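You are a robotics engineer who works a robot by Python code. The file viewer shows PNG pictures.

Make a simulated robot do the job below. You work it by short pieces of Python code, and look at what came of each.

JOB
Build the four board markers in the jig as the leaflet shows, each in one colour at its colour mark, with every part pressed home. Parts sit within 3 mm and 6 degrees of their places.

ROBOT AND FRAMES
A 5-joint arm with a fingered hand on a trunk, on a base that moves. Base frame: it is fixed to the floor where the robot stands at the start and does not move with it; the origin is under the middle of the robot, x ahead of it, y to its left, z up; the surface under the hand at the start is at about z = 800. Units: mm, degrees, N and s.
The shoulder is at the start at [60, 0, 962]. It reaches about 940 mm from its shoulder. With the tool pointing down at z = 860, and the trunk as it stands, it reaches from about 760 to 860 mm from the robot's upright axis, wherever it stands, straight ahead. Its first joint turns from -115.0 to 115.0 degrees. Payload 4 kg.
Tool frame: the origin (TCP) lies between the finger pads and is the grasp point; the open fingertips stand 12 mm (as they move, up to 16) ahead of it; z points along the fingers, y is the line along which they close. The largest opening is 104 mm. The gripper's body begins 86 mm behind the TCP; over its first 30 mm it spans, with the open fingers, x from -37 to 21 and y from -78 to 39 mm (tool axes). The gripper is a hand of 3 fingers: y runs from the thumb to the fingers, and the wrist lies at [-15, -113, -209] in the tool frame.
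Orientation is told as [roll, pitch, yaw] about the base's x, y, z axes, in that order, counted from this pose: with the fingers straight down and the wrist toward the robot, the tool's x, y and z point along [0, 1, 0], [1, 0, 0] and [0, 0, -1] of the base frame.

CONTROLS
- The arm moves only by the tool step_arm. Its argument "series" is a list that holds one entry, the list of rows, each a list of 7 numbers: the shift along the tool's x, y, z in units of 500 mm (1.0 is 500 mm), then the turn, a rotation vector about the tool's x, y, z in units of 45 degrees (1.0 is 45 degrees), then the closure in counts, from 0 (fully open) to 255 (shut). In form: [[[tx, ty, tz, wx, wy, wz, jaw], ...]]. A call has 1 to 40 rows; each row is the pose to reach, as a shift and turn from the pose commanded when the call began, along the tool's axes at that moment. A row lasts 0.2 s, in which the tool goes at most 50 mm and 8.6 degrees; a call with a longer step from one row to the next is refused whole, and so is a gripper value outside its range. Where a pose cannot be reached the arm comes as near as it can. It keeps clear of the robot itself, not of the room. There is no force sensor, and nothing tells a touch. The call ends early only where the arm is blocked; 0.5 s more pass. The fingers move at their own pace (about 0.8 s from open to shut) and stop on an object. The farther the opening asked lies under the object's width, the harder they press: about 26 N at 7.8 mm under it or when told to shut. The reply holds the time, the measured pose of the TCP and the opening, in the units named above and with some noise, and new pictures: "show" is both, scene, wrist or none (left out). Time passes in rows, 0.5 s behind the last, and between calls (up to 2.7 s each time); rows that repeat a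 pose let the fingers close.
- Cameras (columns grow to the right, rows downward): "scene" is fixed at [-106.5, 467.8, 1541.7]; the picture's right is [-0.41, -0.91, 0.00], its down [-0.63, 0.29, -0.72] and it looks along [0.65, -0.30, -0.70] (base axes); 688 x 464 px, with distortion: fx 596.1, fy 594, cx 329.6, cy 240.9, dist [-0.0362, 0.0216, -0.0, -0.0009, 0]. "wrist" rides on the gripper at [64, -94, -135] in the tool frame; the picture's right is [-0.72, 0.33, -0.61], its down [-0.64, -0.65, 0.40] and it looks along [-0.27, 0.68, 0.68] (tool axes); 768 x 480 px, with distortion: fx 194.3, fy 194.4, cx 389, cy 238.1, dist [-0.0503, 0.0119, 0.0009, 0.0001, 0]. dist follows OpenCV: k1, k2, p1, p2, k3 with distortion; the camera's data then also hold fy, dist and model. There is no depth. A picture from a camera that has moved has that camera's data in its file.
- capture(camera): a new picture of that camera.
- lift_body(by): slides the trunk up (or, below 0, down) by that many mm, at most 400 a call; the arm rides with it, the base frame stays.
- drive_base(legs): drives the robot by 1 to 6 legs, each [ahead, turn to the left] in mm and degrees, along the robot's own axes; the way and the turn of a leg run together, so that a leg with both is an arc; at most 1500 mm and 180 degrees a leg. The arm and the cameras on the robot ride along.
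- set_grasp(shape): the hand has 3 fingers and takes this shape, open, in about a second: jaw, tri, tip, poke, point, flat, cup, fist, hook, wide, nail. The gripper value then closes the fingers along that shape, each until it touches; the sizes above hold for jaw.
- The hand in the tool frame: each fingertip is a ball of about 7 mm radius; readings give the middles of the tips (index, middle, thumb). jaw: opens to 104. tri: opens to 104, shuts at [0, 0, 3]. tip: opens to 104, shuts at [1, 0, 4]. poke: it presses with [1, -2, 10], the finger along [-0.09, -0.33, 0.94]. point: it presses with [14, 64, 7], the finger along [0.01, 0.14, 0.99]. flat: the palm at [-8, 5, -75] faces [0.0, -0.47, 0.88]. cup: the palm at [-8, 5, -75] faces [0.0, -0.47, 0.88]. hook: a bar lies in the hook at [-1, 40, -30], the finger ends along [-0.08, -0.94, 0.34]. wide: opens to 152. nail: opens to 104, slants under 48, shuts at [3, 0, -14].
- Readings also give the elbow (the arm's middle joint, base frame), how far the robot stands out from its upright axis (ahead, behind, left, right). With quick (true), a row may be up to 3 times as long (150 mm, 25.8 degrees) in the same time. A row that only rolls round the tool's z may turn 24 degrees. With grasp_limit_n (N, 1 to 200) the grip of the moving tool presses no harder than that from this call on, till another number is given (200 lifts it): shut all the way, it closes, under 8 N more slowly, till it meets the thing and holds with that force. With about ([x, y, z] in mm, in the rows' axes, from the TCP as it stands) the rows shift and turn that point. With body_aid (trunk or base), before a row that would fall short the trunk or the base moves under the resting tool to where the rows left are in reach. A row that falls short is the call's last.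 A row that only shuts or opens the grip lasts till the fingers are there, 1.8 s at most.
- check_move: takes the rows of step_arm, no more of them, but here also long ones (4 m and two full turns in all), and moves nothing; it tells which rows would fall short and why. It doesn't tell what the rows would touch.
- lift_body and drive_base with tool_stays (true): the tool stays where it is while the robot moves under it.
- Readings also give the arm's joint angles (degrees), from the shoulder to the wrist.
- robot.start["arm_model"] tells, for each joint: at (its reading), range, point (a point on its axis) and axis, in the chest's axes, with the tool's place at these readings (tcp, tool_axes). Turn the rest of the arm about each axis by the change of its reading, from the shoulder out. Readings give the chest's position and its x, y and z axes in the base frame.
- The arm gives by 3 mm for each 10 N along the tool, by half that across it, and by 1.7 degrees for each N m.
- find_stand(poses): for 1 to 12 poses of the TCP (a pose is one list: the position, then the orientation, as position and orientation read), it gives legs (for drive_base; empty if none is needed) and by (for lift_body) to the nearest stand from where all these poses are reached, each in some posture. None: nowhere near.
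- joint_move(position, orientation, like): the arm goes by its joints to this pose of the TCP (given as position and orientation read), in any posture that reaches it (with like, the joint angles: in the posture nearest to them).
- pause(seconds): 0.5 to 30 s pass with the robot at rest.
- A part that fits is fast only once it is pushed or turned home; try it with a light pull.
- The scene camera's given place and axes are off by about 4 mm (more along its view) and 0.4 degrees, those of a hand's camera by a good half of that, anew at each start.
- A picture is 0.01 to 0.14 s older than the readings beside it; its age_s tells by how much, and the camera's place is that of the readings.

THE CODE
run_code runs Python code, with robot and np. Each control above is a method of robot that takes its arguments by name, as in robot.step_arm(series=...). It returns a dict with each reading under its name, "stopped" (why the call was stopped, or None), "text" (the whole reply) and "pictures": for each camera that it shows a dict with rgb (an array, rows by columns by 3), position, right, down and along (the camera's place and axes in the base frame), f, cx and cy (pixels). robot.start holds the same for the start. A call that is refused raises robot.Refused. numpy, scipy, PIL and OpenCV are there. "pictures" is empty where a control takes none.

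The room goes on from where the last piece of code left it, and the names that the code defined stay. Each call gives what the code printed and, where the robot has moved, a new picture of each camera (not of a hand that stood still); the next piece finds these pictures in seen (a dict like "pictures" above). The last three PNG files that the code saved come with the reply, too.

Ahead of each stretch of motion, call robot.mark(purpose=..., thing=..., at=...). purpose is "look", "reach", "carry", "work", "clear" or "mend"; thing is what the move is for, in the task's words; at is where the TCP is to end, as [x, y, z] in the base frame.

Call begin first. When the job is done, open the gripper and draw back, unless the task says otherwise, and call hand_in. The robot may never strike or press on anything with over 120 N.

Request:
begin()

```text
The code runs in /workdir/runs/start0.
time_s: 0.0
position: [589.6, -329.6, 1018.7]
orientation: [0.5, 0.0, -34.0]
width: 103.6
shape: jaw
fingertips: [[6.2, 58.0, 3.6], [-10.9, 59.6, 4.5], [-0.2, -58.8, 2.2]]
joint angles: [33.4, 20.7, 0.0, 81.3, 0.0, 40.9, 0.8]
elbow: [191.7, -83.6, 1266.4]
trunk travel left (down, up): [-475.0, 515.0]
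robot x, y, heading: [0.2, -2.6, 0.1]
stands out: [652.0, 286.0, 326.0, 389.0]
chest position: [0.8, -0.5, 962.3]
chest axes: [[1.0, 0.0, 0.0], [0.0, 1.0, 0.0], [0.0, 0.0, 1.0]]
at 0 s; pictures: scene, wrist
```

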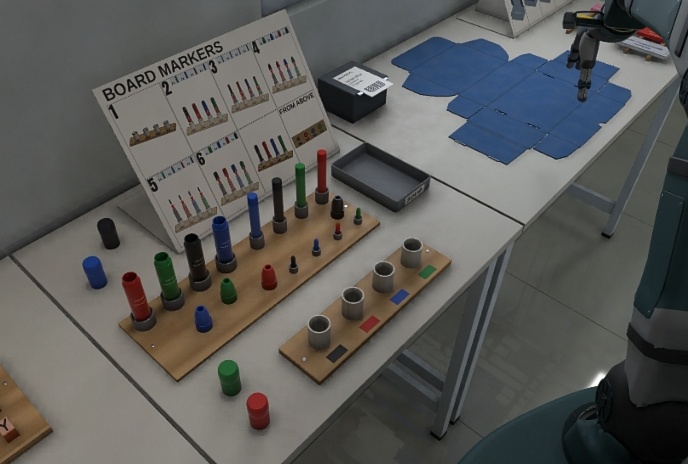

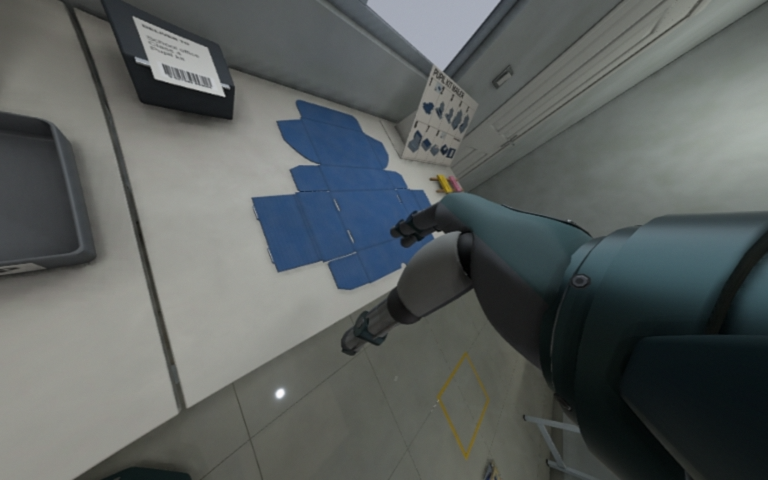

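```python
import cv2, json
from PIL import Image
s=robot.start
for k,v in s.items():
    if k!='pictures': print(k, v)
for k,v in s['pictures'].items():
    print(k,{a:(b if a!='rgb' else b.shape) for a,b in v.items()})
def crop(img,x0,y0,x1,y1,sc,name):
    im=Image.fromarray(np.asarray(img).astype(np.uint8)[y0:y1,x0:x1]).resize((int((x1-x0)*sc),int((y1-y0)*sc)),Image.LANCZOS)
    im.save(name)
imgs=[robot.capture(camera='scene')['pictures']['scene']['rgb'] for i in range(8)]
avg=np.mean(imgs,axis=0)
crop(avg,80,0,350,260,4.5,'leaf.png')
crop(avg,70,130,470,440,3.3,'parts.png')
```

```text
stopped None
text time_s: 0.0
position: [589.6, -329.6, 1018.7]
orientation: [0.5, 0.0, -34.0]
width: 103.6
shape: jaw
fingertips: [[6.2, 58.0, 3.6], [-10.9, 59.6, 4.5], [-0.2, -58.8, 2.2]]
joint angles: [33.4, 20.7, 0.0, 81.3, 0.0, 40.9, 0.8]
elbow: [191.7, -83.6, 1266.4]
trunk travel left (down, up): [-475.0, 515.0]
robot x, y, heading: [0.2, -2.6, 0.1]
stands out: [652.0, 286.0, 326.0, 389.0]
chest position: [0.8, -0.5, 962.3]
chest axes: [[1.0, 0.0, 0.0], [0.0, 1.0, 0.0], [0.0, 0.0, 1.0]]
time_s 0.0
position [589.6, -329.6, 1018.7]
orientation [0.5, 0.0, -34.0]
width 103.6
shape jaw
fingertips [[6.2, 58.0, 3.6], [-10.9, 59.6, 4.5], [-0.2, -58.8, 2.2]]
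joint angles [33.4, 20.7, 0.0, 81.3, 0.0, 40.9, 0.8]
elbow [191.7, -83.6, 1266.4]
trunk travel left (down, up) [-475.0, 515.0]
robot x, y, heading [0.2, -2.6, 0.1]
stands out [652.0, 286.0, 326.0, 389.0]
chest position [0.8, -0.5, 962.3]
chest axes [[1.0, 0.0, 0.0], [0.0, 1.0, 0.0], [0.0, 0.0, 1.0]]
arm_model {'at': [33.36, 20.74, 0.0, 81.33, 0.0, 40.93, 0.82], 'range': [[-112.0, 112.0], [-18.0, 155.0], [0.0, 0.0], [2.0, 147.0], [0.0, 0.0], [-115.0, 115.0], [-172.0, 172.0]], 'point': [[60.0, 0.0, -99.9], [60.0, 0.0, 0.1], [90.1, -19.8, 95.3], [189.5, -85.3, 304.2], [288.7, -150.6, 317.0], [485.7, -280.3, 266.6], [520.9, -303.5, 210.7]], 'axis': [[0.0, 0.0, -1.0], [0.5499, 0.8352, 0.0], [0.0, 0.0, 0.0], [0.5499, 0.8352, 0.0], [0.0, 0.0, 0.0], [0.5499, 0.8352, 0.0], [0.5027, -0.331, -0.7986]], 'slides': [False, False, False, False, False, False, False], 'tcp': [589.2, -329.8, 57.6], 'tool_axes': [[0.5595, 0.8288, 0.0087], [0.8288, -0.5595, 0.0], [0.0049, 0.0072, -1.0]]}
scene {'position': array([-106.5,  467.8, 1541.7]), 'right': array([-0.4137, -0.9104,  0.    ]), 'down': array([-0.6341,  0.2882, -0.7175]), 'along': array([ 0.6532, -0.2969, -0.6966]), 'f': 596.1, 'cx': 329.6, 'cy': 240.9, 'fy': 594.0, 'dist': array([-0.0362,  0.0216, -0.    , -0.0009,  0.    ]), 'model': 'radial', 'age_s': 0.048, 'rgb': (464, 688, 3)}
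wrist {'position': array([ 545.1, -223.8, 1156.6]), 'right': array([-0.1358, -0.7837,  0.6061]), 'down': array([-0.8974, -0.1619, -0.4104]), 'along': array([ 0.4198, -0.5997, -0.6814]), 'f': 194.3, 'cx': 389.0, 'cy': 238.1, 'fy': 194.4, 'dist': array([-0.0503,  0.0119,  0.0009,  0.0001,  0.    ]), 'model': 'radial', 'age_s': 0.047, 'rgb': (480, 768, 3)}
at 0 s; pictures: leaf.png, parts.png
```

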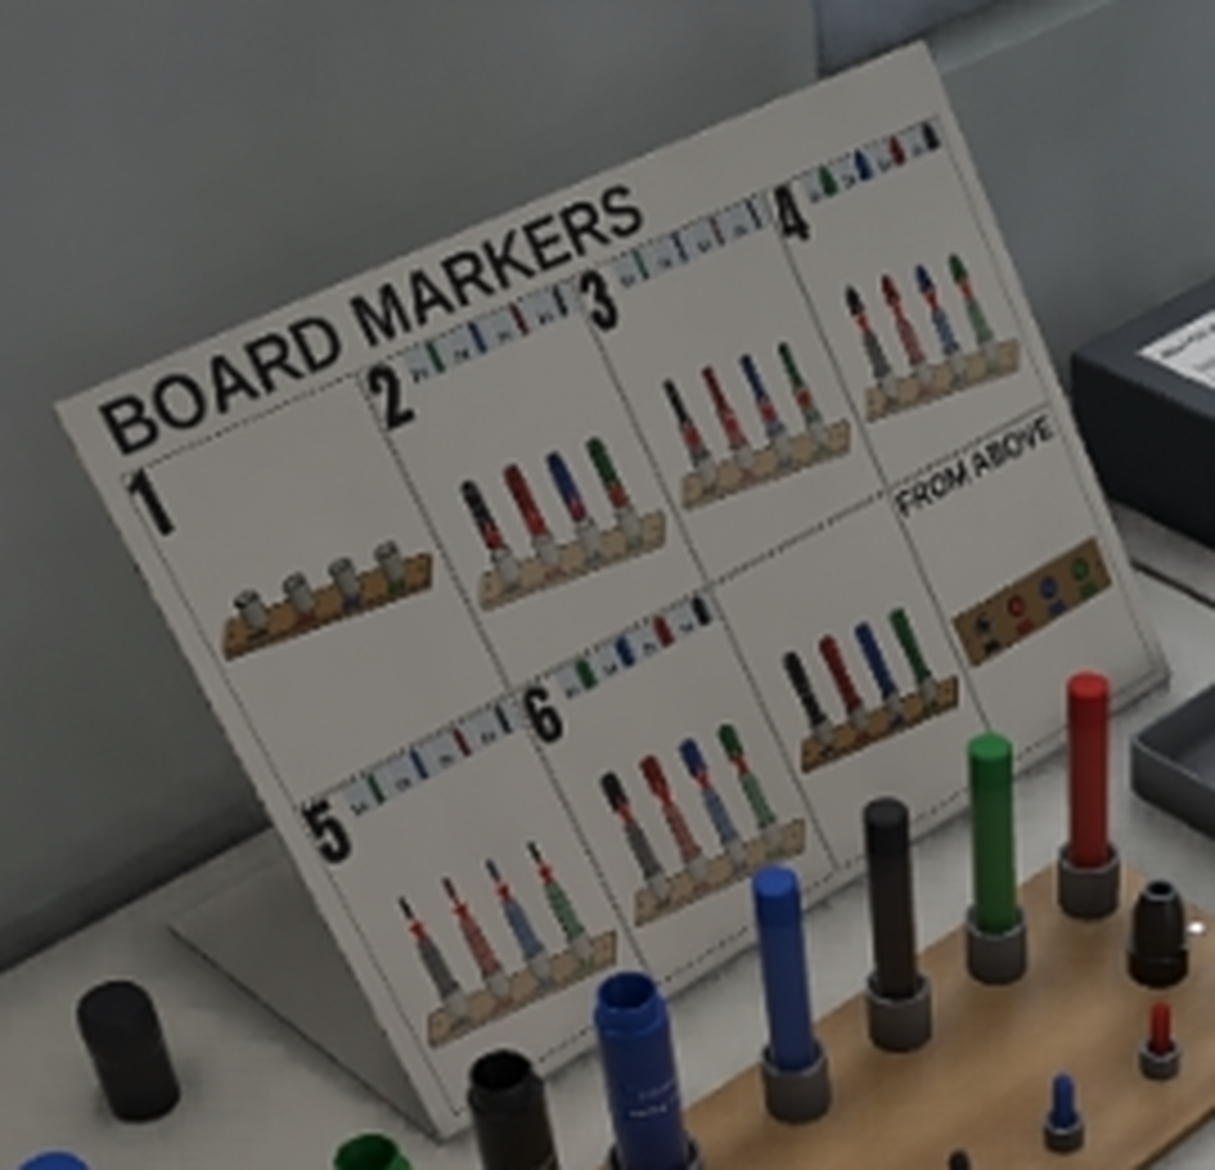

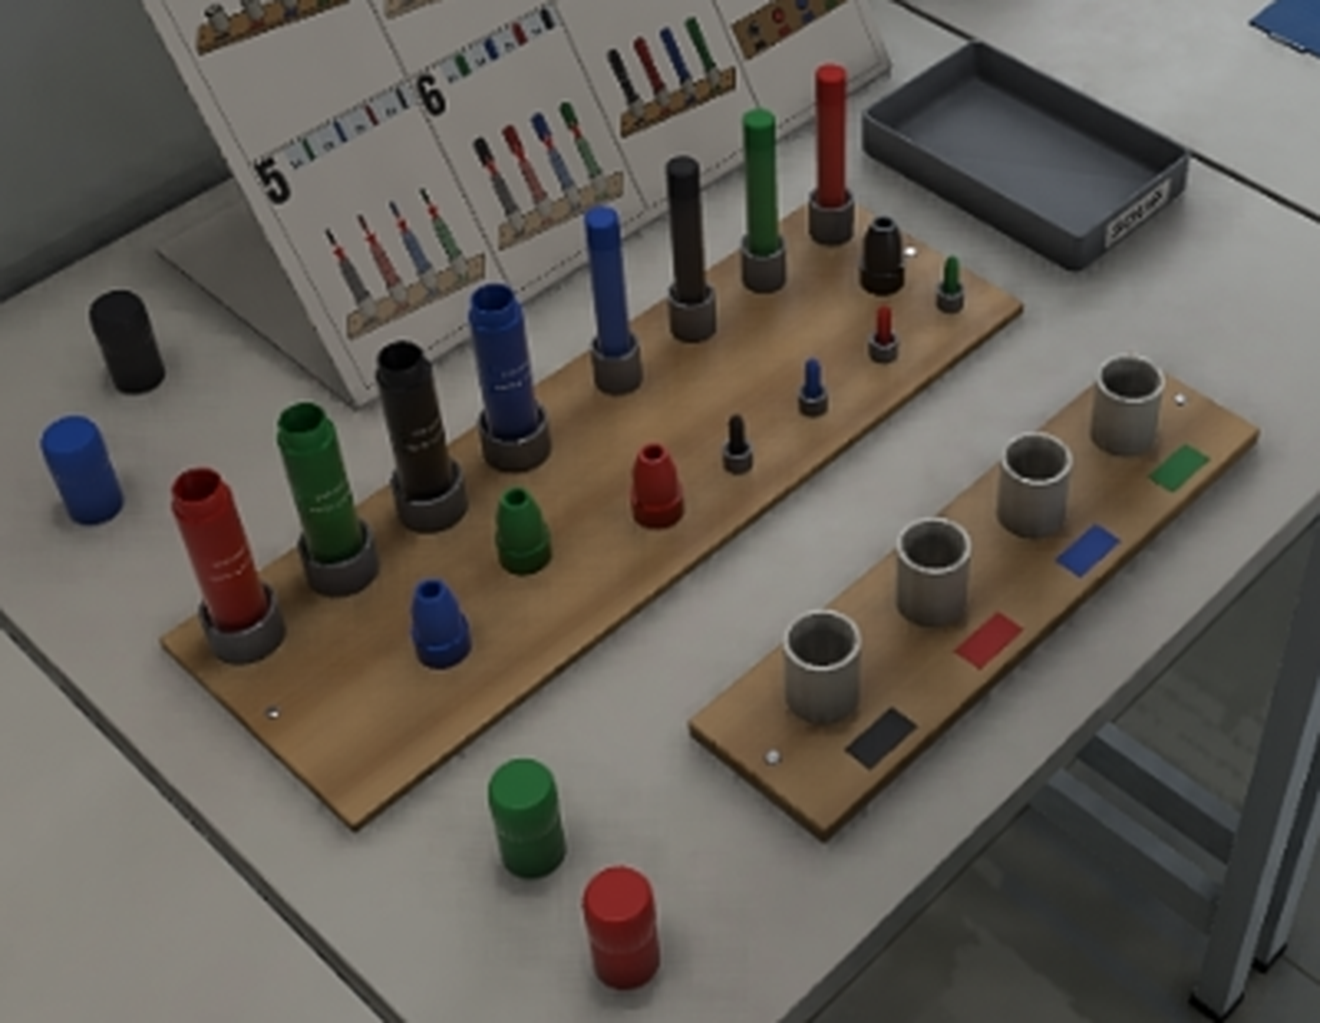

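```python
import os, pickle
from scipy.spatial.transform import Rotation as Rot
def camR(c):
    R=np.array([c['right'],c['down'],c['along']],float)
    U,S,Vt=np.linalg.svd(R); return U@Vt
def Kof(c): return np.array([[c['f'],0,c['cx']],[0,c['fy'],c['cy']],[0,0,1.]])
def proj(c,P):
    P=np.atleast_2d(np.asarray(P,float))
    q=(P-np.asarray(c['position']))@camR(c).T
    x=q[:,0]/q[:,2]; y=q[:,1]/q[:,2]
    k1,k2,p1,p2,k3=c['dist']; r2=x*x+y*y
    d=1+k1*r2+k2*r2*r2+k3*r2**3
    xd=x*d+2*p1*x*y+p2*(r2+2*x*x); yd=y*d+p1*(r2+2*y*y)+2*p2*x*y
    return np.stack([c['f']*xd+c['cx'],c['fy']*yd+c['cy']],1)
def ray(c,uv):
    uv=np.atleast_2d(np.asarray(uv,float))
    n=cv2.undistortPointsIter(uv.reshape(-1,1,2),Kof(c),np.asarray(c['dist'],float),None,None,(cv2.TERM_CRITERIA_COUNT|cv2.TERM_CRITERIA_EPS,100,1e-9)).reshape(-1,2)
    d=np.c_[n,np.ones(len(n))]@camR(c)
    return d/np.linalg.norm(d,axis=1,keepdims=True)
def onz(c,uv,z):
    d=ray(c,uv); p=np.asarray(c['position'],float)
    return p+d*((z-p[2])/d[:,2])[:,None]
def grab(cam,n=8):
    ps=[robot.capture(camera=cam)['pictures'][cam] for i in range(n)]
    c=dict(ps[-1]); c['rgb']=np.mean([p['rgb'] for p in ps],axis=0)
    for k in ['position','right','down','along']: c[k]=np.mean([p[k] for p in ps],axis=0)
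    c['all']=[np.r_[p['position'],p['right'],p['down'],p['along']] for p in ps]
    return c
S0=grab('scene',24)
print(np.std(S0['all'],axis=0))
def px(u,v): return (70+(u+0.5)/3.3-0.5,130+(v+0.5)/3.3-0.5)
pts={'jig c1':(690,725),'jig c2':(824,832),'jig c3':(1258,430),'board c1':(161,641),'board c2':(356,824),'board c3':(1022,305)}
for k,v in pts.items(): print(k,onz(S0,px(*v),808).round(1))
pts={'cup k':(822,695),'cup r':(932,600),'cup b':(1032,510),'cup g':(1125,430),'bar r':(245,633),'bar g':(340,568),'bar k':(430,503),'bar b':(516,443),'core b':(617,372),'core k':(692,321),'core g':(763,272),'core r':(830,225),'cone b':(441,645),'cone g':(524,552),'cone r':(657,505),'cone k':(882,275),'nib k':(738,461),'nib b':(813,403),'nib r':(883,350),'nib g':(950,300),'cap k':(135,371),'cap b':(93,500),'cap g':(531,850),'cap r':(625,958)}
for k,v in pts.items(): print(k,onz(S0,px(*v),808 if 'cap' not in k else 800).round(1))
for v in [(515,240),(280,463),(10,255),(180,253),(338,152),(90,88),(286,10)]: print(v,onz(S0,v,800).round(1))
def crop(img,x0,y0,x1,y1,sc,name,gain=1.0,gamma=1.0):
    a=np.clip(np.asarray(img,float)[y0:y1,x0:x1]*gain/255,0,1)**gamma*255
    a=cv2.resize(a.astype(np.float32),None,fx=sc,fy=sc,interpolation=cv2.INTER_CUBIC)
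    Image.fromarray(np.clip(a,0,255).astype(np.uint8)).save(name)
crop(S0['rgb'],110,200,290,350,7,'a.png',1.3,0.8)
crop(S0['rgb'],235,140,385,300,7,'b.png',1.3,0.8)
crop(S0['rgb'],270,225,460,390,6,'c.png',1.3,0.8)
```

```text
[0.00000000e+00 1.13686838e-13 0.00000000e+00 2.22044605e-16
 4.44089210e-16 0.00000000e+00 0.00000000e+00 1.66533454e-16
 2.22044605e-16 0.00000000e+00 0.00000000e+00 0.00000000e+00]
jig c1 [[401.1 320.3 808. ]]
jig c2 [[324.7 287.8 808. ]]
jig c3 [[452.7 -14.6 808. ]]
board c1 [[548.2 529.7 808. ]]
board c2 [[411.9 470.8 808. ]]
board c3 [[589.   51.8 808. ]]
cup k [[391.7 259.3 808. ]]
cup r [[421.1 189.1 808. ]]
cup b [[452.2 118.5 808. ]]
cup g [[481.4  48.3 808. ]]
bar r [[536.6 492.6 808. ]]
bar g [[557.6 442.  808. ]]
bar k [[580.9 390.5 808. ]]
bar b [[603.1 338.8 808. ]]
core b [[631.3 273.8 808. ]]
core k [[652.4 222.9 808. ]]
core g [[674.  171.8 808. ]]
core r [[696.1 120.7 808. ]]
cone b [[491.7 410.2 808. ]]
cone g [[530.5 357.4 808. ]]
cone r [[532.7 287.5 808. ]]
cone k [[643.9 111.8 808. ]]
nib k [[544.  239.3 808. ]]
nib b [[566.6 187.8 808. ]]
nib r [[588.  137.2 808. ]]
nib g [[609.2  86.3 808. ]]
cap k [[748.4 509.7 800. ]]
cap b [[661.2 545.6 800. ]]
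cap g [[373.5 404.9 800. ]]
cap r [[308.  385.3 800. ]]
(515, 240) [[ 453.3 -152.5  800. ]]
(280, 463) [[238.6 381.4 800. ]]
(10, 255) [[788.8 677.4 800. ]]
(180, 253) [[669.7 403.  800. ]]
(338, 152) [[828.2  23.5 800. ]]
(90, 88) [[1323.8  462.8  800. ]]
(286, 10) [[1553.  -142.8  800. ]]
at 0 s; pictures: a.png, b.png, c.png
```

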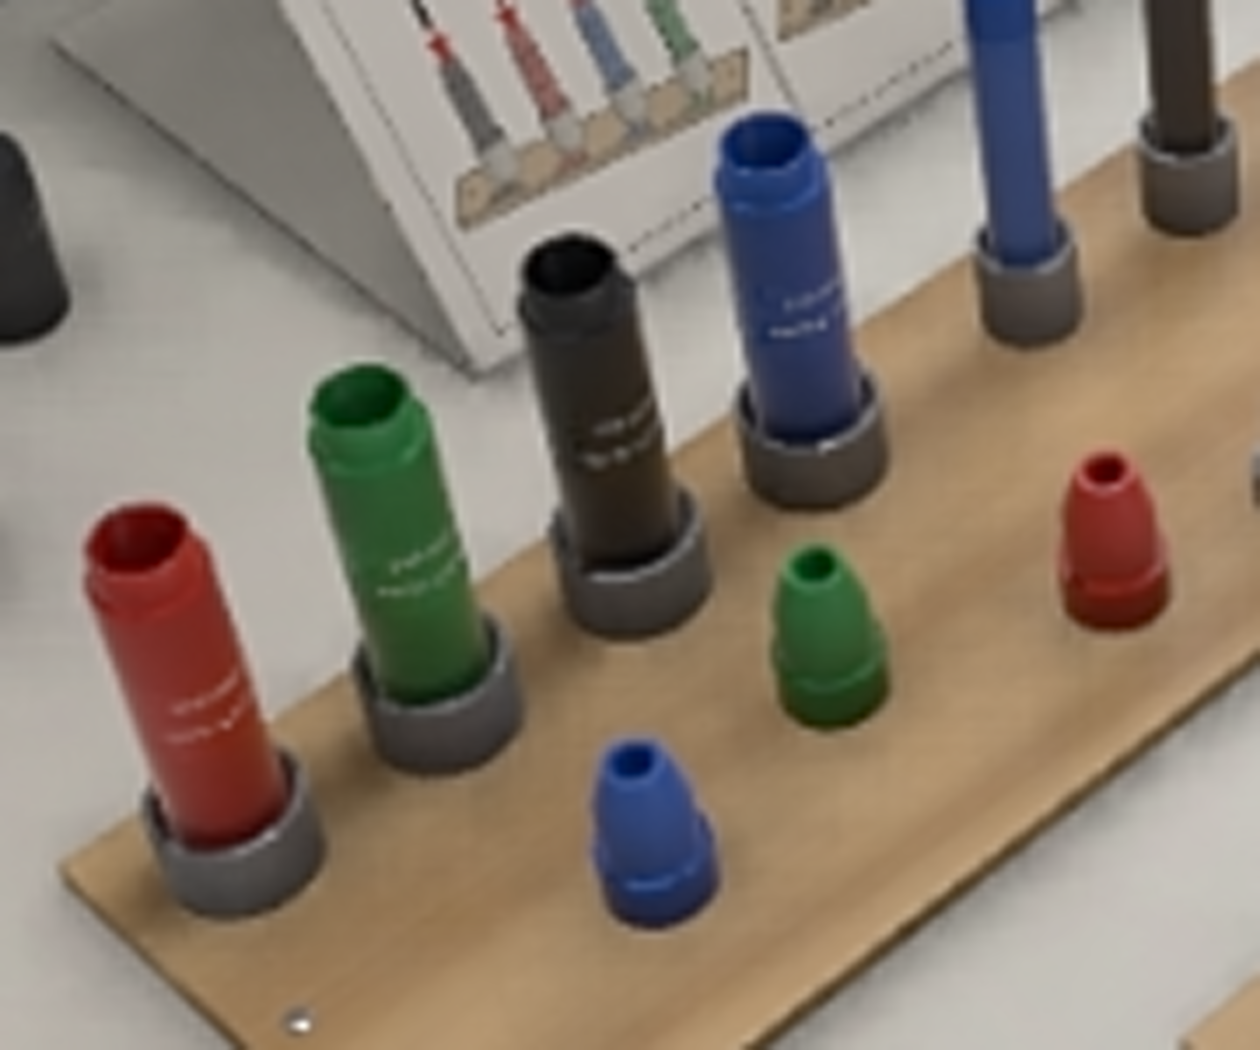

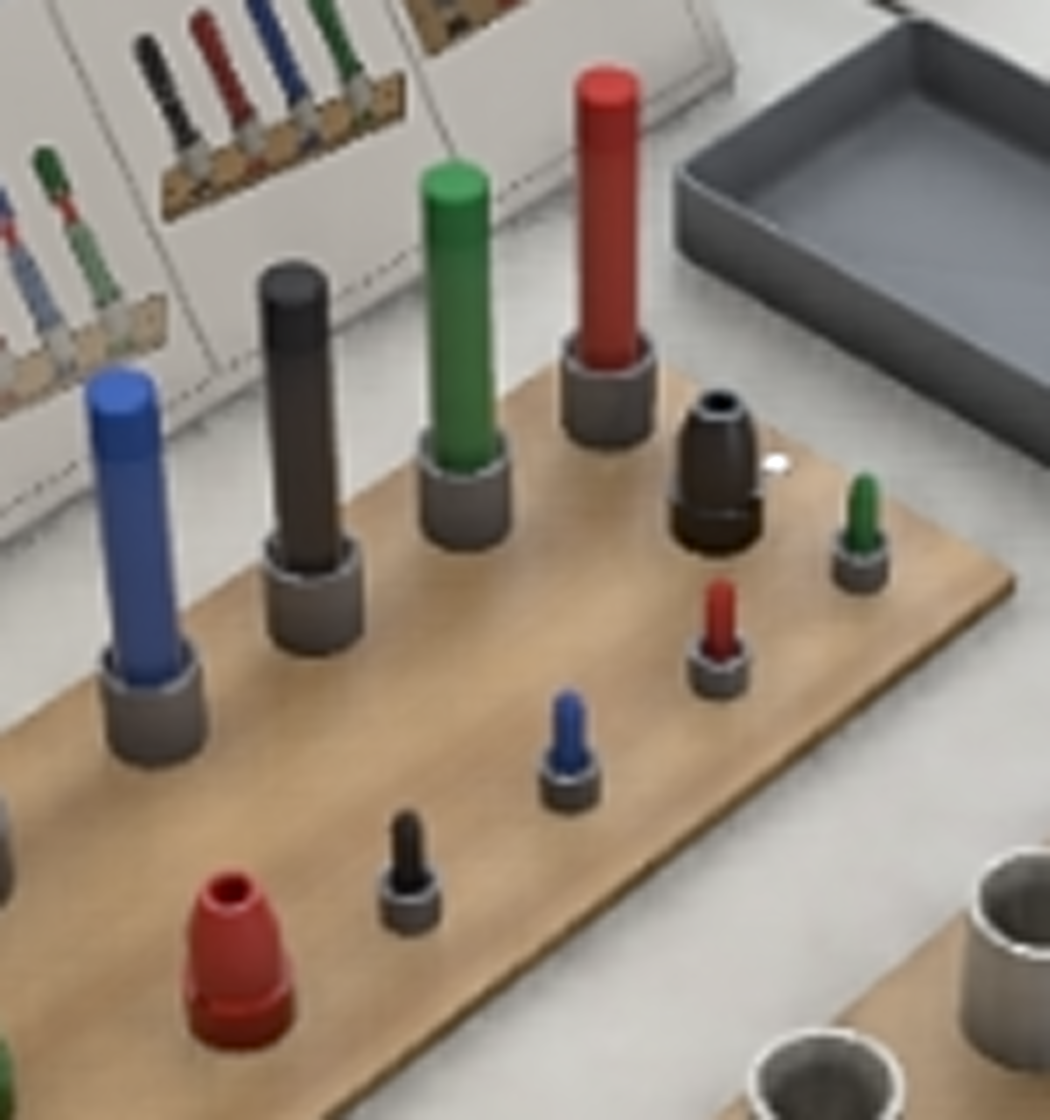

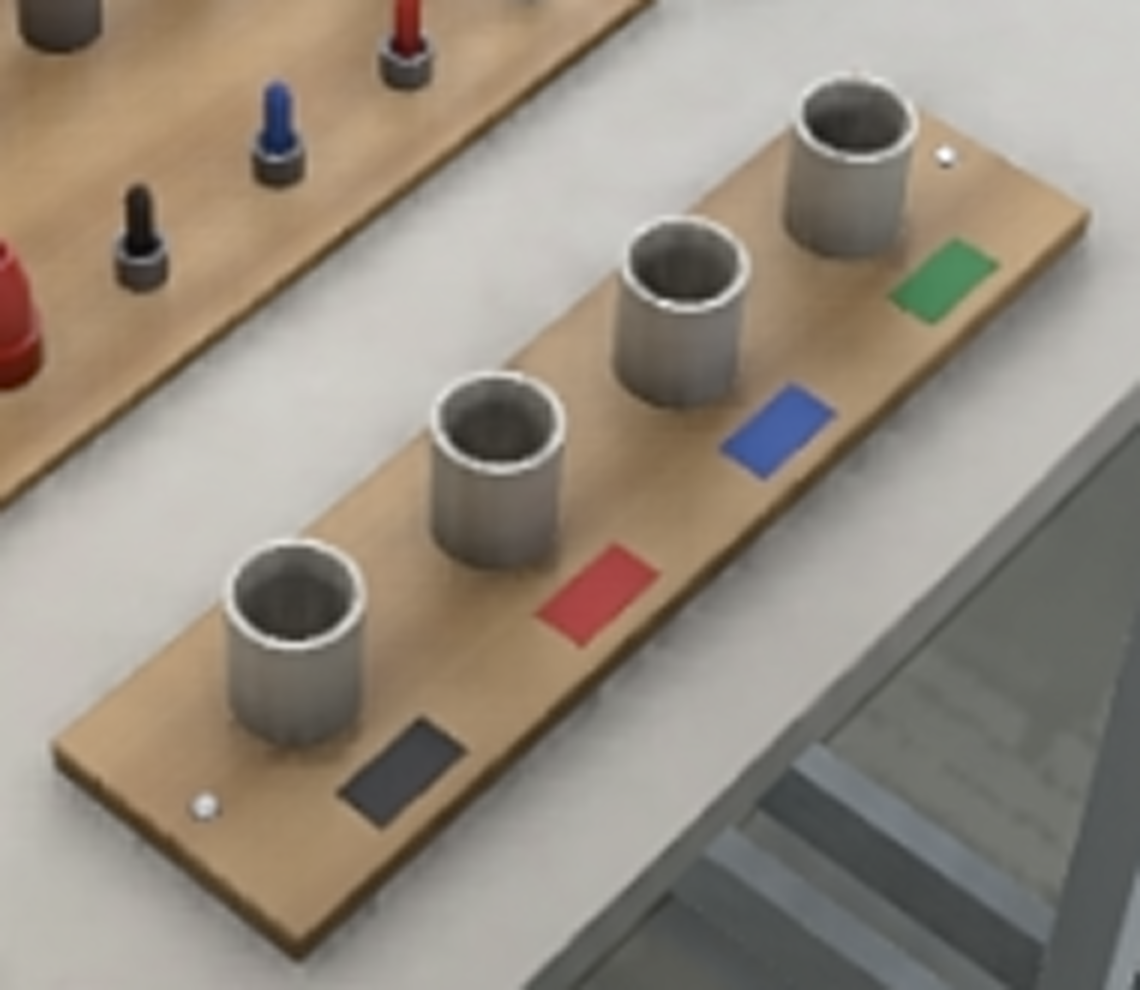

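```python
rs=[robot.capture(camera='wrist') for i in range(20)]
print(rs[0].keys()); print(rs[0]['text'])
for k in ['position','orientation','width','fingertips','joint angles','chest position','robot x, y, heading']:
    if k in rs[0]:
        a=np.array([r[k] for r in rs]); print(k,a.mean(0).round(2).tolist(),a.std(0).round(2).tolist())
for k in ['position','right','down','along']:
    a=np.array([r['pictures']['wrist'][k] for r in rs]); print(k,a.mean(0).round(4).tolist(),a.std(0).round(4).tolist())
w=np.mean([r['pictures']['wrist']['rgb'] for r in rs],axis=0)
crop(w,320,170,560,380,5,'a.png',1.3,0.7)
crop(S0['rgb'],540,0,688,130,8,'b.png',1.3,0.7)
print(robot.find_stand(poses=[[748,510,840,0,0,35],[392,259,940,0,0,36],[481,48,940,0,0,5]])['text'])
```

```text
dict_keys(['stopped', 'text', 'taken', 'pictures'])
taken
position [545.1, -223.8, 1156.6] [0.0, 0.0, 0.0]
right [-0.1358, -0.7837, 0.6061] [0.0, 0.0, 0.0]
down [-0.8974, -0.1619, -0.4104] [0.0, 0.0, 0.0]
along [0.4198, -0.5997, -0.6814] [0.0, 0.0, 0.0]
legs: None
by: None
at 0 s; pictures: scene, wrist, a.png, b.png
```

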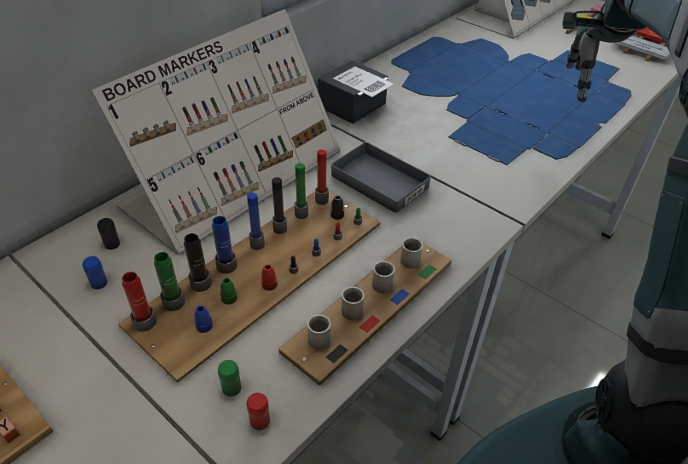

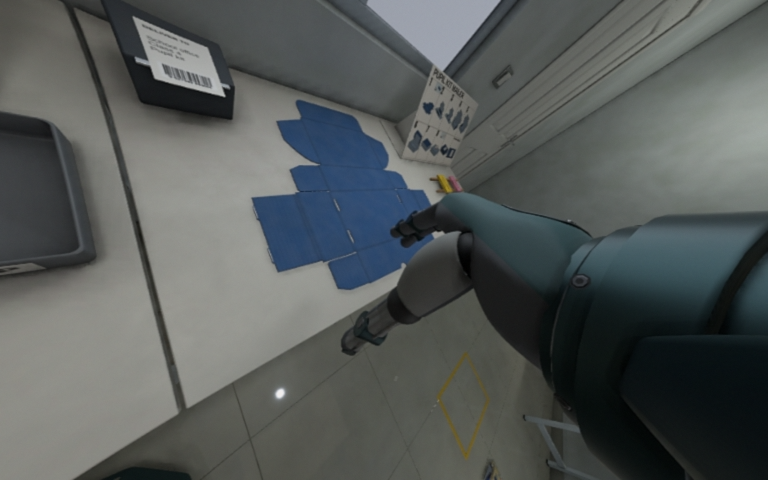

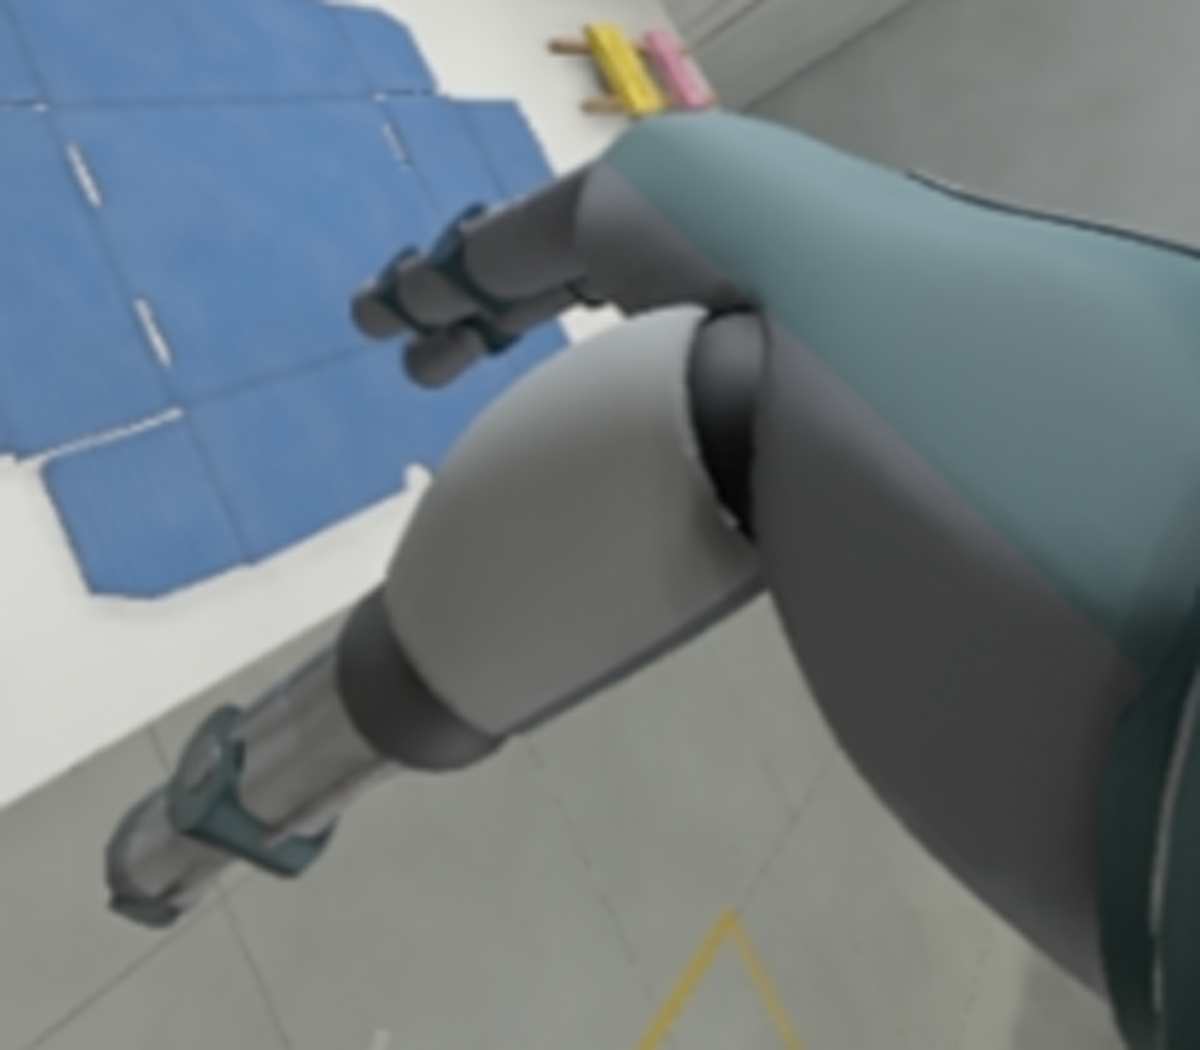

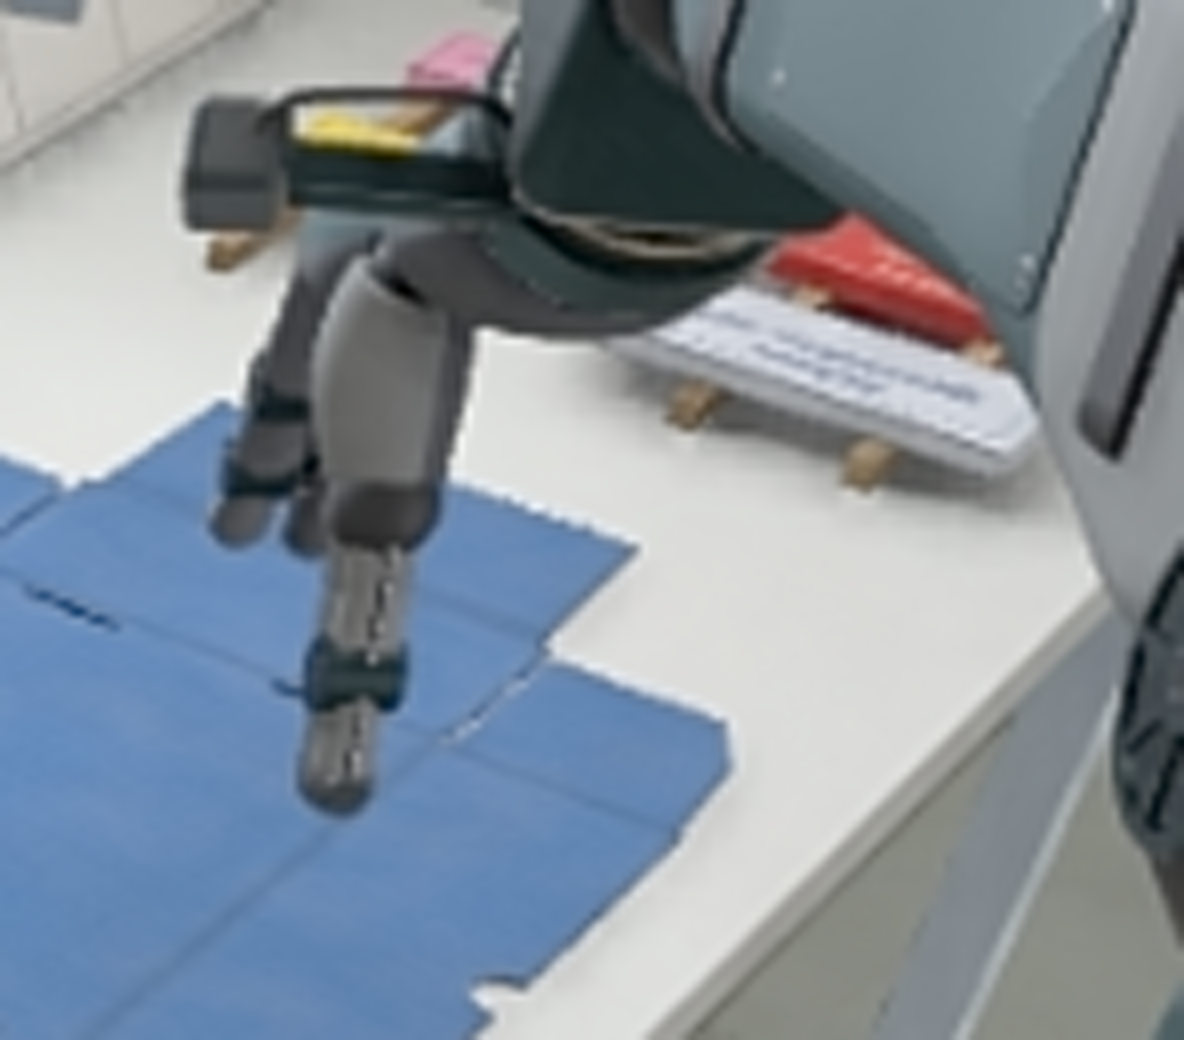

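```python
src=r'''
import numpy as np, cv2
from PIL import Image
from scipy.ndimage import map_coordinates, gaussian_filter
from scipy.spatial.transform import Rotation as Rot
def rv(v): return Rot.from_rotvec(np.radians(np.asarray(v,float))).as_matrix()
def shape(kind,P):
    # returns solids [(r1,z1,r2,z2)], silhouettes [(r1,z1,r2,z2)], circles [(r,z)]
    g=lambda n:P[kind+'.'+n]
    if kind=='cup':
        s=[(g('R'),0,g('R'),g('H'))]; return s,s,[(g('R'),0),(g('R'),g('H')),(g('Ri'),g('H'))]
    if kind in('hb','hc','hn'):
        s=[(g('R'),0,g('R'),g('H'))]; return s,s,[(g('R'),0),(g('R'),g('H'))]
    if kind=='bar':
        s=[(g('R'),0,g('R'),g('Hs')),(g('Rn'),g('Hs'),g('Rn'),g('H'))]
        return s,s[:1],[(g('R'),0),(g('Rn'),g('H')),(g('Ri'),g('H'))]
    if kind=='core':
        s=[(g('R'),0,g('R'),g('H'))]; return s,s,[(g('R'),0),(g('R'),g('H'))]
    if kind=='cone':
        s=[(g('R'),0,g('R'),g('H1')),(g('R2'),g('H1'),g('R3'),g('H2')),(g('R3'),g('H2'),g('Rt'),g('H'))]
        return s,s,[(g('R'),0),(g('Rt'),g('H')),(g('Ri'),g('H'))]
    if kind=='nib':
        s=[(g('R'),0,g('R'),g('H1')),(g('R'),g('H1'),g('Rt'),g('H'))]
        return s,s,[(g('R'),0),(g('Rt'),g('H'))]
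    if kind=='cap':
        s=[(g('R'),0,g('R'),g('H1')),(g('R'),g('H1'),g('Rt'),g('H'))]
        return s,s[:1],[(g('R'),0),(g('Rt'),g('H'))]
def camR(c):
    if 'R' in c: return c['R']
    R=np.array([c['right'],c['down'],c['along']],float)
    U,S,Vt=np.linalg.svd(R); return U@Vt
def proj(c,P):
    P=np.atleast_2d(np.asarray(P,float))
    q=(P-np.asarray(c['position']))@camR(c).T
    z=np.maximum(q[:,2],1e-3)
    x=q[:,0]/z; y=q[:,1]/z
    k1,k2,p1,p2,k3=c['dist']; r2=x*x+y*y
    d=1+k1*r2+k2*r2*r2+k3*r2**3
    xd=x*d+2*p1*x*y+p2*(r2+2*x*x); yd=y*d+p1*(r2+2*y*y)+2*p2*x*y
    return np.stack([c['f']*xd+c['cx'],c['fy']*yd+c['cy']],1)
def opose(o,P,V=None):
    # o: dict(kind,id,z0 (param name or number),[hand])
    i=o['id']
    z=sum(P[t] if isinstance(t,str) else t for t in o['z0'])
    p=np.array([P[i+'.x'],P[i+'.y'],z],float)
    ax,ay=np.radians(P.get(i+'.ax',0)),np.radians(P.get(i+'.ay',0))
    a=np.array([np.tan(ax),np.tan(ay),1.]); a/=np.linalg.norm(a)
    if o.get('hand'):
        # hand coordinates: x = tool y (outward), y = tool x (left), z = -tool z (up)
        Rt,pt=V['_Rt'],V['_pt']; M=Rt@np.array([[0,1,0],[1,0,0],[0,0,-1.]])
        p=pt+M@p; a=M@a
    return p,a
def frame(a):
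    u=np.array([1.,0,0])-a*a[0]; u/=np.linalg.norm(u); return u,np.cross(a,u)
def cpoints(o,P,V,cam,ci,t):
    # contour ci=(type,index,side); t parameter array -> 3D points
    p,a=opose(o,P,V); so,si,cc=shape(o['kind'],P); u,v=frame(a)
    if ci[0]=='c':
        r,z=cc[ci[1]]
        return p+a*z+r*(np.cos(t)[:,None]*u+np.sin(t)[:,None]*v)
    r1,z1,r2,z2=si[ci[1]]
    d=cam['position']-p; dz=d@a; du,dv=d@u,d@v; D=np.hypot(du,dv); th0=np.arctan2(dv,du)
    k=(r2-r1)/(z2-z1); cs=np.clip((r1+k*(dz-z1))/D,-1,1); th=th0+ci[2]*np.arccos(cs)
    r=r1+(r2-r1)*t; z=z1+(z2-z1)*t
    return p+a*z[:,None]+r[:,None]*(np.cos(th)*u+np.sin(th)*v)
def hidden(X,C,objs,P,V,me,grow=1.5):
    h=np.zeros(len(X),bool); D=C-X; L=np.linalg.norm(D,axis=1); D=D/L[:,None]
    for o in objs:
        p,a=opose(o,P,V); so=shape(o['kind'],P)[0]
        q=X-p; qz=q@a; dz=D@a; qh=q-qz[:,None]*a; dh=D-dz[:,None]*a
        same=(o is me); rel=(o.get('grp',0)==me.get('grp',1))
        gr=-0.25 if same else (0.0 if rel else grow)
        for r1,z1,r2,z2 in so:
            zz1,zz2=z1-gr*0,z2+gr
            dzz=np.where(abs(dz)<1e-6,1e-6,dz)
            ta=(zz1-qz)/dzz; tb=(zz2-qz)/dzz
            t0=np.maximum(np.minimum(ta,tb),0); t1=np.minimum(np.maximum(ta,tb),L)
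            ok=t1>t0
            if not ok.any(): continue
            ts=-(qh*dh).sum(1)/np.maximum((dh*dh).sum(1),1e-9)
            for tt in (np.clip(ts,t0,t1),t0,t1):
                z=qz+dz*tt; r=r1+(r2-r1)*np.clip((z-z1)/(z2-z1),0,1)+gr
                h|=ok&(np.linalg.norm(qh+dh*tt[:,None],axis=1)<r)
    return h
def getcam(V,P):
    c=V['cam']; R=camR(c); pos=np.asarray(c['position'],float); n=V['name']
    k=V['type']
    dp=np.array([P.get(k+'.'+s,0) for s in('tx','ty','tz')]); dr=[P.get(k+'.'+s,0) for s in('rx','ry','rz')]
    pos=pos+R.T@dp; R=rv(dr).T@R
    if 'pt' in V:
        e=np.array([P.get(n+'.'+s,0) for s in('tx','ty','tz')]); E=rv([P.get(n+'.'+s,0) for s in('rx','ry','rz')])
        V['_pt']=V['pt']+e; V['_Rt']=E@V['Rt']
        if k=='wrist':
            pos=V['_pt']+E@(pos-V['pt']); R=R@E.T
    return dict(position=pos,R=R,f=c['f'],fy=c['fy'],cx=c['cx']+P.get(k+'.cx',0),cy=c['cy']+P.get(k+'.cy',0),dist=c['dist'])
def prep(V):
    if 'ycc' not in V:
        im=np.asarray(V['cam']['rgb'],float)
        Y=im@[.299,.587,.114]; Cb=(im[...,2]-Y)*.564; Cr=(im[...,0]-Y)*.713
        from scipy.ndimage import spline_filter
        V['ycc']=[spline_filter(gaussian_filter(x,0.4),3) for x in(Y,Cb,Cr)]
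    return V['ycc']
def samples(V,P,only=None):
    cam=getcam(V,P); out=[]; Hh,W=V['cam']['rgb'].shape[:2]
    for o in V['objs']:
        if o.get('nofit') or (only is not None and o['name'] not in only): continue
        p,a=opose(o,P,V); dep=(p-cam['position'])@cam['R'][2]
        if dep<25: continue
        c0=proj(cam,p)[0]
        if not(-100<c0[0]<W+100 and -100<c0[1]<Hh+100): continue
        so,si,cc=shape(o['kind'],P); sc=cam['f']/max(dep,60)
        cs=[(('c',i,0),np.linspace(0,2*np.pi,int(np.clip(2*np.pi*cc[i][0]*sc/1.3,8,70)),endpoint=False)) for i in range(len(cc))]
        for i,s in enumerate(si):
            n=int(np.clip((s[3]-s[1])*sc*0.7/1.3,2,40))
            for sd in(-1,1): cs.append((('s',i,sd),(np.linspace(0,1,n+2))[1:-1]))
        for ci,t in cs:
            if (ci[0],ci[1]) in o.get('skip',()): continue
            X=cpoints(o,P,V,cam,ci,t); uv=proj(cam,X); tg=proj(cam,cpoints(o,P,V,cam,ci,t+1e-3))-uv
            ln=np.linalg.norm(tg,axis=1,keepdims=True); tg/=np.maximum(ln,1e-12)
            ok=(uv[:,0]>5)&(uv[:,0]<W-6)&(uv[:,1]>5)&(uv[:,1]<Hh-6)
            if not ok.any(): continue
            near=[b for b in V['objs'] if _near(b,P,V,cam,p)]
            ok&=~hidden(X,cam['position'],near,P,V,o)
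            if V.get('mask') is not None:
                ii=np.clip(np.round(uv).astype(int),0,[W-1,Hh-1]); ok&=~V['mask'][ii[:,1],ii[:,0]]
            if ok.any(): out.append(dict(o=o,ci=ci,t=t[ok],uv=uv[ok],n=np.c_[-tg[ok,1],tg[ok,0]]))
    return out
def _near(b,P,V,cam,p):
    q=opose(b,P,V)[0]; d=(cam['position']-p)[:2]; L=np.linalg.norm(d); d=d/max(L,1e-6); e=(q-p)[:2]
    return abs(e[0]*d[1]-e[1]*d[0])<50 and -45<e@d<L+45
def measure(V,S,rng,thr=3.0):
    ycc=prep(V); s=np.arange(-rng-0.5,rng+0.51,0.125); out=[]
    for m in S:
        pts=m['uv'][:,None,:]+s[None,:,None]*m['n'][:,None,:]
        G=0
        for ch,w in zip(ycc,(1,0.8,0.8)):
            v=map_coordinates(ch,[pts[...,1],pts[...,0]],order=3,prefilter=False,mode='nearest')
            G=G+(w*np.gradient(v,0.125,axis=1))**2
        G=np.sqrt(G)
        pk=(G[:,1:-1]>G[:,:-2])&(G[:,1:-1]>=G[:,2:])
        scv=np.where(pk,G[:,1:-1]*np.exp(-0.5*(s[1:-1]/(0.7*rng))**2),0)
        j=scv.argmax(1)+1; i=np.arange(len(j)); g=G[i,j]
        ok=(scv.max(1)>0)&(g>thr)&(abs(s[j])<=rng)
        den=G[i,j-1]-2*g+G[i,j+1]; off=s[j]+0.125*0.5*(G[i,j-1]-G[i,j+1])/np.where(abs(den)<1e-9,-1e-9,den)
        if ok.any(): out.append(dict(o=m['o'],ci=m['ci'],t=m['t'][ok],n=m['n'][ok],uv=(m['uv']+off[:,None]*m['n'])[ok],w=np.minimum(g[ok]/15,1)))
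    return out
def resid(V,M,P):
    cam=getcam(V,P)
    if not M: return np.zeros(0)
    X=np.concatenate([cpoints(m['o'],P,V,cam,m['ci'],m['t']) for m in M])
    return ((proj(cam,X)-np.concatenate([m['uv'] for m in M]))*np.concatenate([m['n'] for m in M])).sum(1)
def deps(o):
    return set([o['id'],o['kind']]),set(t for t in o['z0'] if isinstance(t,str))
def fit(views,P,free,rngs=(3,2,1.5,1.2),only=None,sig=0.6,verbose=True,inner=2,extra=None):
    # free: dict name->(prior mean or None, prior sd)
    names=list(free); mu=np.array([P.get(n,0) if free[n][0] is None else free[n][0] for n in names],float); sd=np.array([free[n][1] for n in names],float)
    for n in names: P.setdefault(n,0.)
    for rng in rngs:
        Ms=[measure(V,samples(V,P,only),rng) for V in views]
        for it in range(inner):
            x=np.array([P[n] for n in names]); H=np.diag(1/sd**2); b=(x-mu)/sd**2; st=[]
            for V,M in zip(views,Ms):
                if not M: st.append((V['name'],0,0)); continue
                r=resid(V,M,P); w=np.concatenate([m['w'] for m in M])**2
                w=w/(1+(r/(0.3*rng))**2)/sig**2*V.get('w',1)
                if it==0 or len(rngs)<3 or True:
                  if it==0:
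                    J=np.zeros((len(r),len(names))); ofs=np.cumsum([0]+[len(m['t']) for m in M]); dp=[deps(m['o']) for m in M]
                    for k,n in enumerate(names):
                        h=n.rsplit('.',1)[0]
                        idx=list(range(len(M))) if h in(V['type'],V['name']) else [i for i,d in enumerate(dp) if h in d[0] or n in d[1]]
                        if not idx: continue
                        rows=np.concatenate([np.arange(ofs[i],ofs[i+1]) for i in idx])
                        P[n]+=0.01; J[rows,k]=(resid(V,[M[i] for i in idx],P)-r[rows])/0.01; P[n]-=0.01
                    V['_J']=J
                J=V['_J']
                H+=J.T@(J*w[:,None]); b+=J.T@(w*r); st.append((V['name'],len(r),round(float(np.median(abs(r))),2)))
            if extra is not None:
                r=np.asarray(extra(P)); J=np.zeros((len(r),len(names)))
                for k,n in enumerate(names):
                    P[n]+=0.01; J[:,k]=(np.asarray(extra(P))-r)/0.01; P[n]-=0.01
                H+=J.T@J; b+=J.T@r
            dx=-np.linalg.solve(H,b)
            for n,d in zip(names,dx): P[n]+=d
    for V,M in zip(views,Ms): V['_M']=M; V.pop('_J',None); getcam(V,P)
    if verbose: print(st)
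    return dict(zip(names,np.sqrt(np.diag(np.linalg.inv(H)))))
def overlay(V,P,box,sc,name=None,only=None,gain=1.3,gamma=0.75,meas=False):
    x0,y0,x1,y1=[int(v) for v in box]; Hh,W=V['cam']['rgb'].shape[:2]; x0=max(x0,0);y0=max(y0,0);x1=min(x1,W);y1=min(y1,Hh)
    a=np.clip(np.asarray(V['cam']['rgb'],float)[y0:y1,x0:x1]*gain/255,0,1)**gamma*255
    a=np.ascontiguousarray(np.clip(cv2.resize(a.astype(np.float32),None,fx=sc,fy=sc,interpolation=cv2.INTER_CUBIC),0,255).astype(np.uint8))
    for m in samples(V,P,only):
        for u in m['uv']:
            cv2.circle(a,(int(round(((u[0]-x0+.5)*sc-.5)*16)),int(round(((u[1]-y0+.5)*sc-.5)*16))),20,(255,255,0),-1,cv2.LINE_AA,4)
    if name: Image.fromarray(a).save(name)
    return a
'''
open('vis.py','w').write(src); exec(src)
P={'zt':800.,'zb':806.,'zj':808.,
'cup.R':17.,'cup.H':38.,'cup.Ri':14.2,'hb.R':17.,'hb.H':18.,'hc.R':12.,'hc.H':24.,'hn.R':7.,'hn.H':9.,
'bar.R':12.5,'bar.Hs':90.,'bar.Rn':10.5,'bar.H':98.,'bar.Ri':9.,'core.R':8.,'core.H':100.,
'cone.R':12.5,'cone.H1':12.,'cone.R2':11.,'cone.R3':9.5,'cone.H2':26.,'cone.Rt':6.5,'cone.H':38.,'cone.Ri':4.3,
'nib.R':3.8,'nib.H1':27.,'nib.Rt':2.,'nib.H':33.,'cap.R':14.,'cap.H1':42.,'cap.Rt':13.,'cap.H':46.}
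O={}
def add(name,kind,xy,z0,grp,**k):
    O[name]=dict(name=name,kind=kind,id=name,z0=z0,grp=grp,**k); P[name+'.x'],P[name+'.y']=xy
for k,v in pts.items():
    kind,col=k.split(); z={'cup':'zj','cap':'zt'}.get(kind,'zb'); xy=onz(S0,px(*v),P[z])[0][:2]
    add(kind+'_'+col,kind,xy,[z],k)
    h={'bar':'hb','core':'hc','nib':'hn'}.get(kind)
    if h: add(h+'_'+col,h,xy,[z],k)
VS0=dict(name='S0',type='scene',cam=S0,objs=list(O.values()))
overlay(VS0,P,(75,200,290,430),5,'a.png'); overlay(VS0,P,(235,140,440,360),6,'b.png')
```

```text
at 0 s; pictures: a.png, b.png
```

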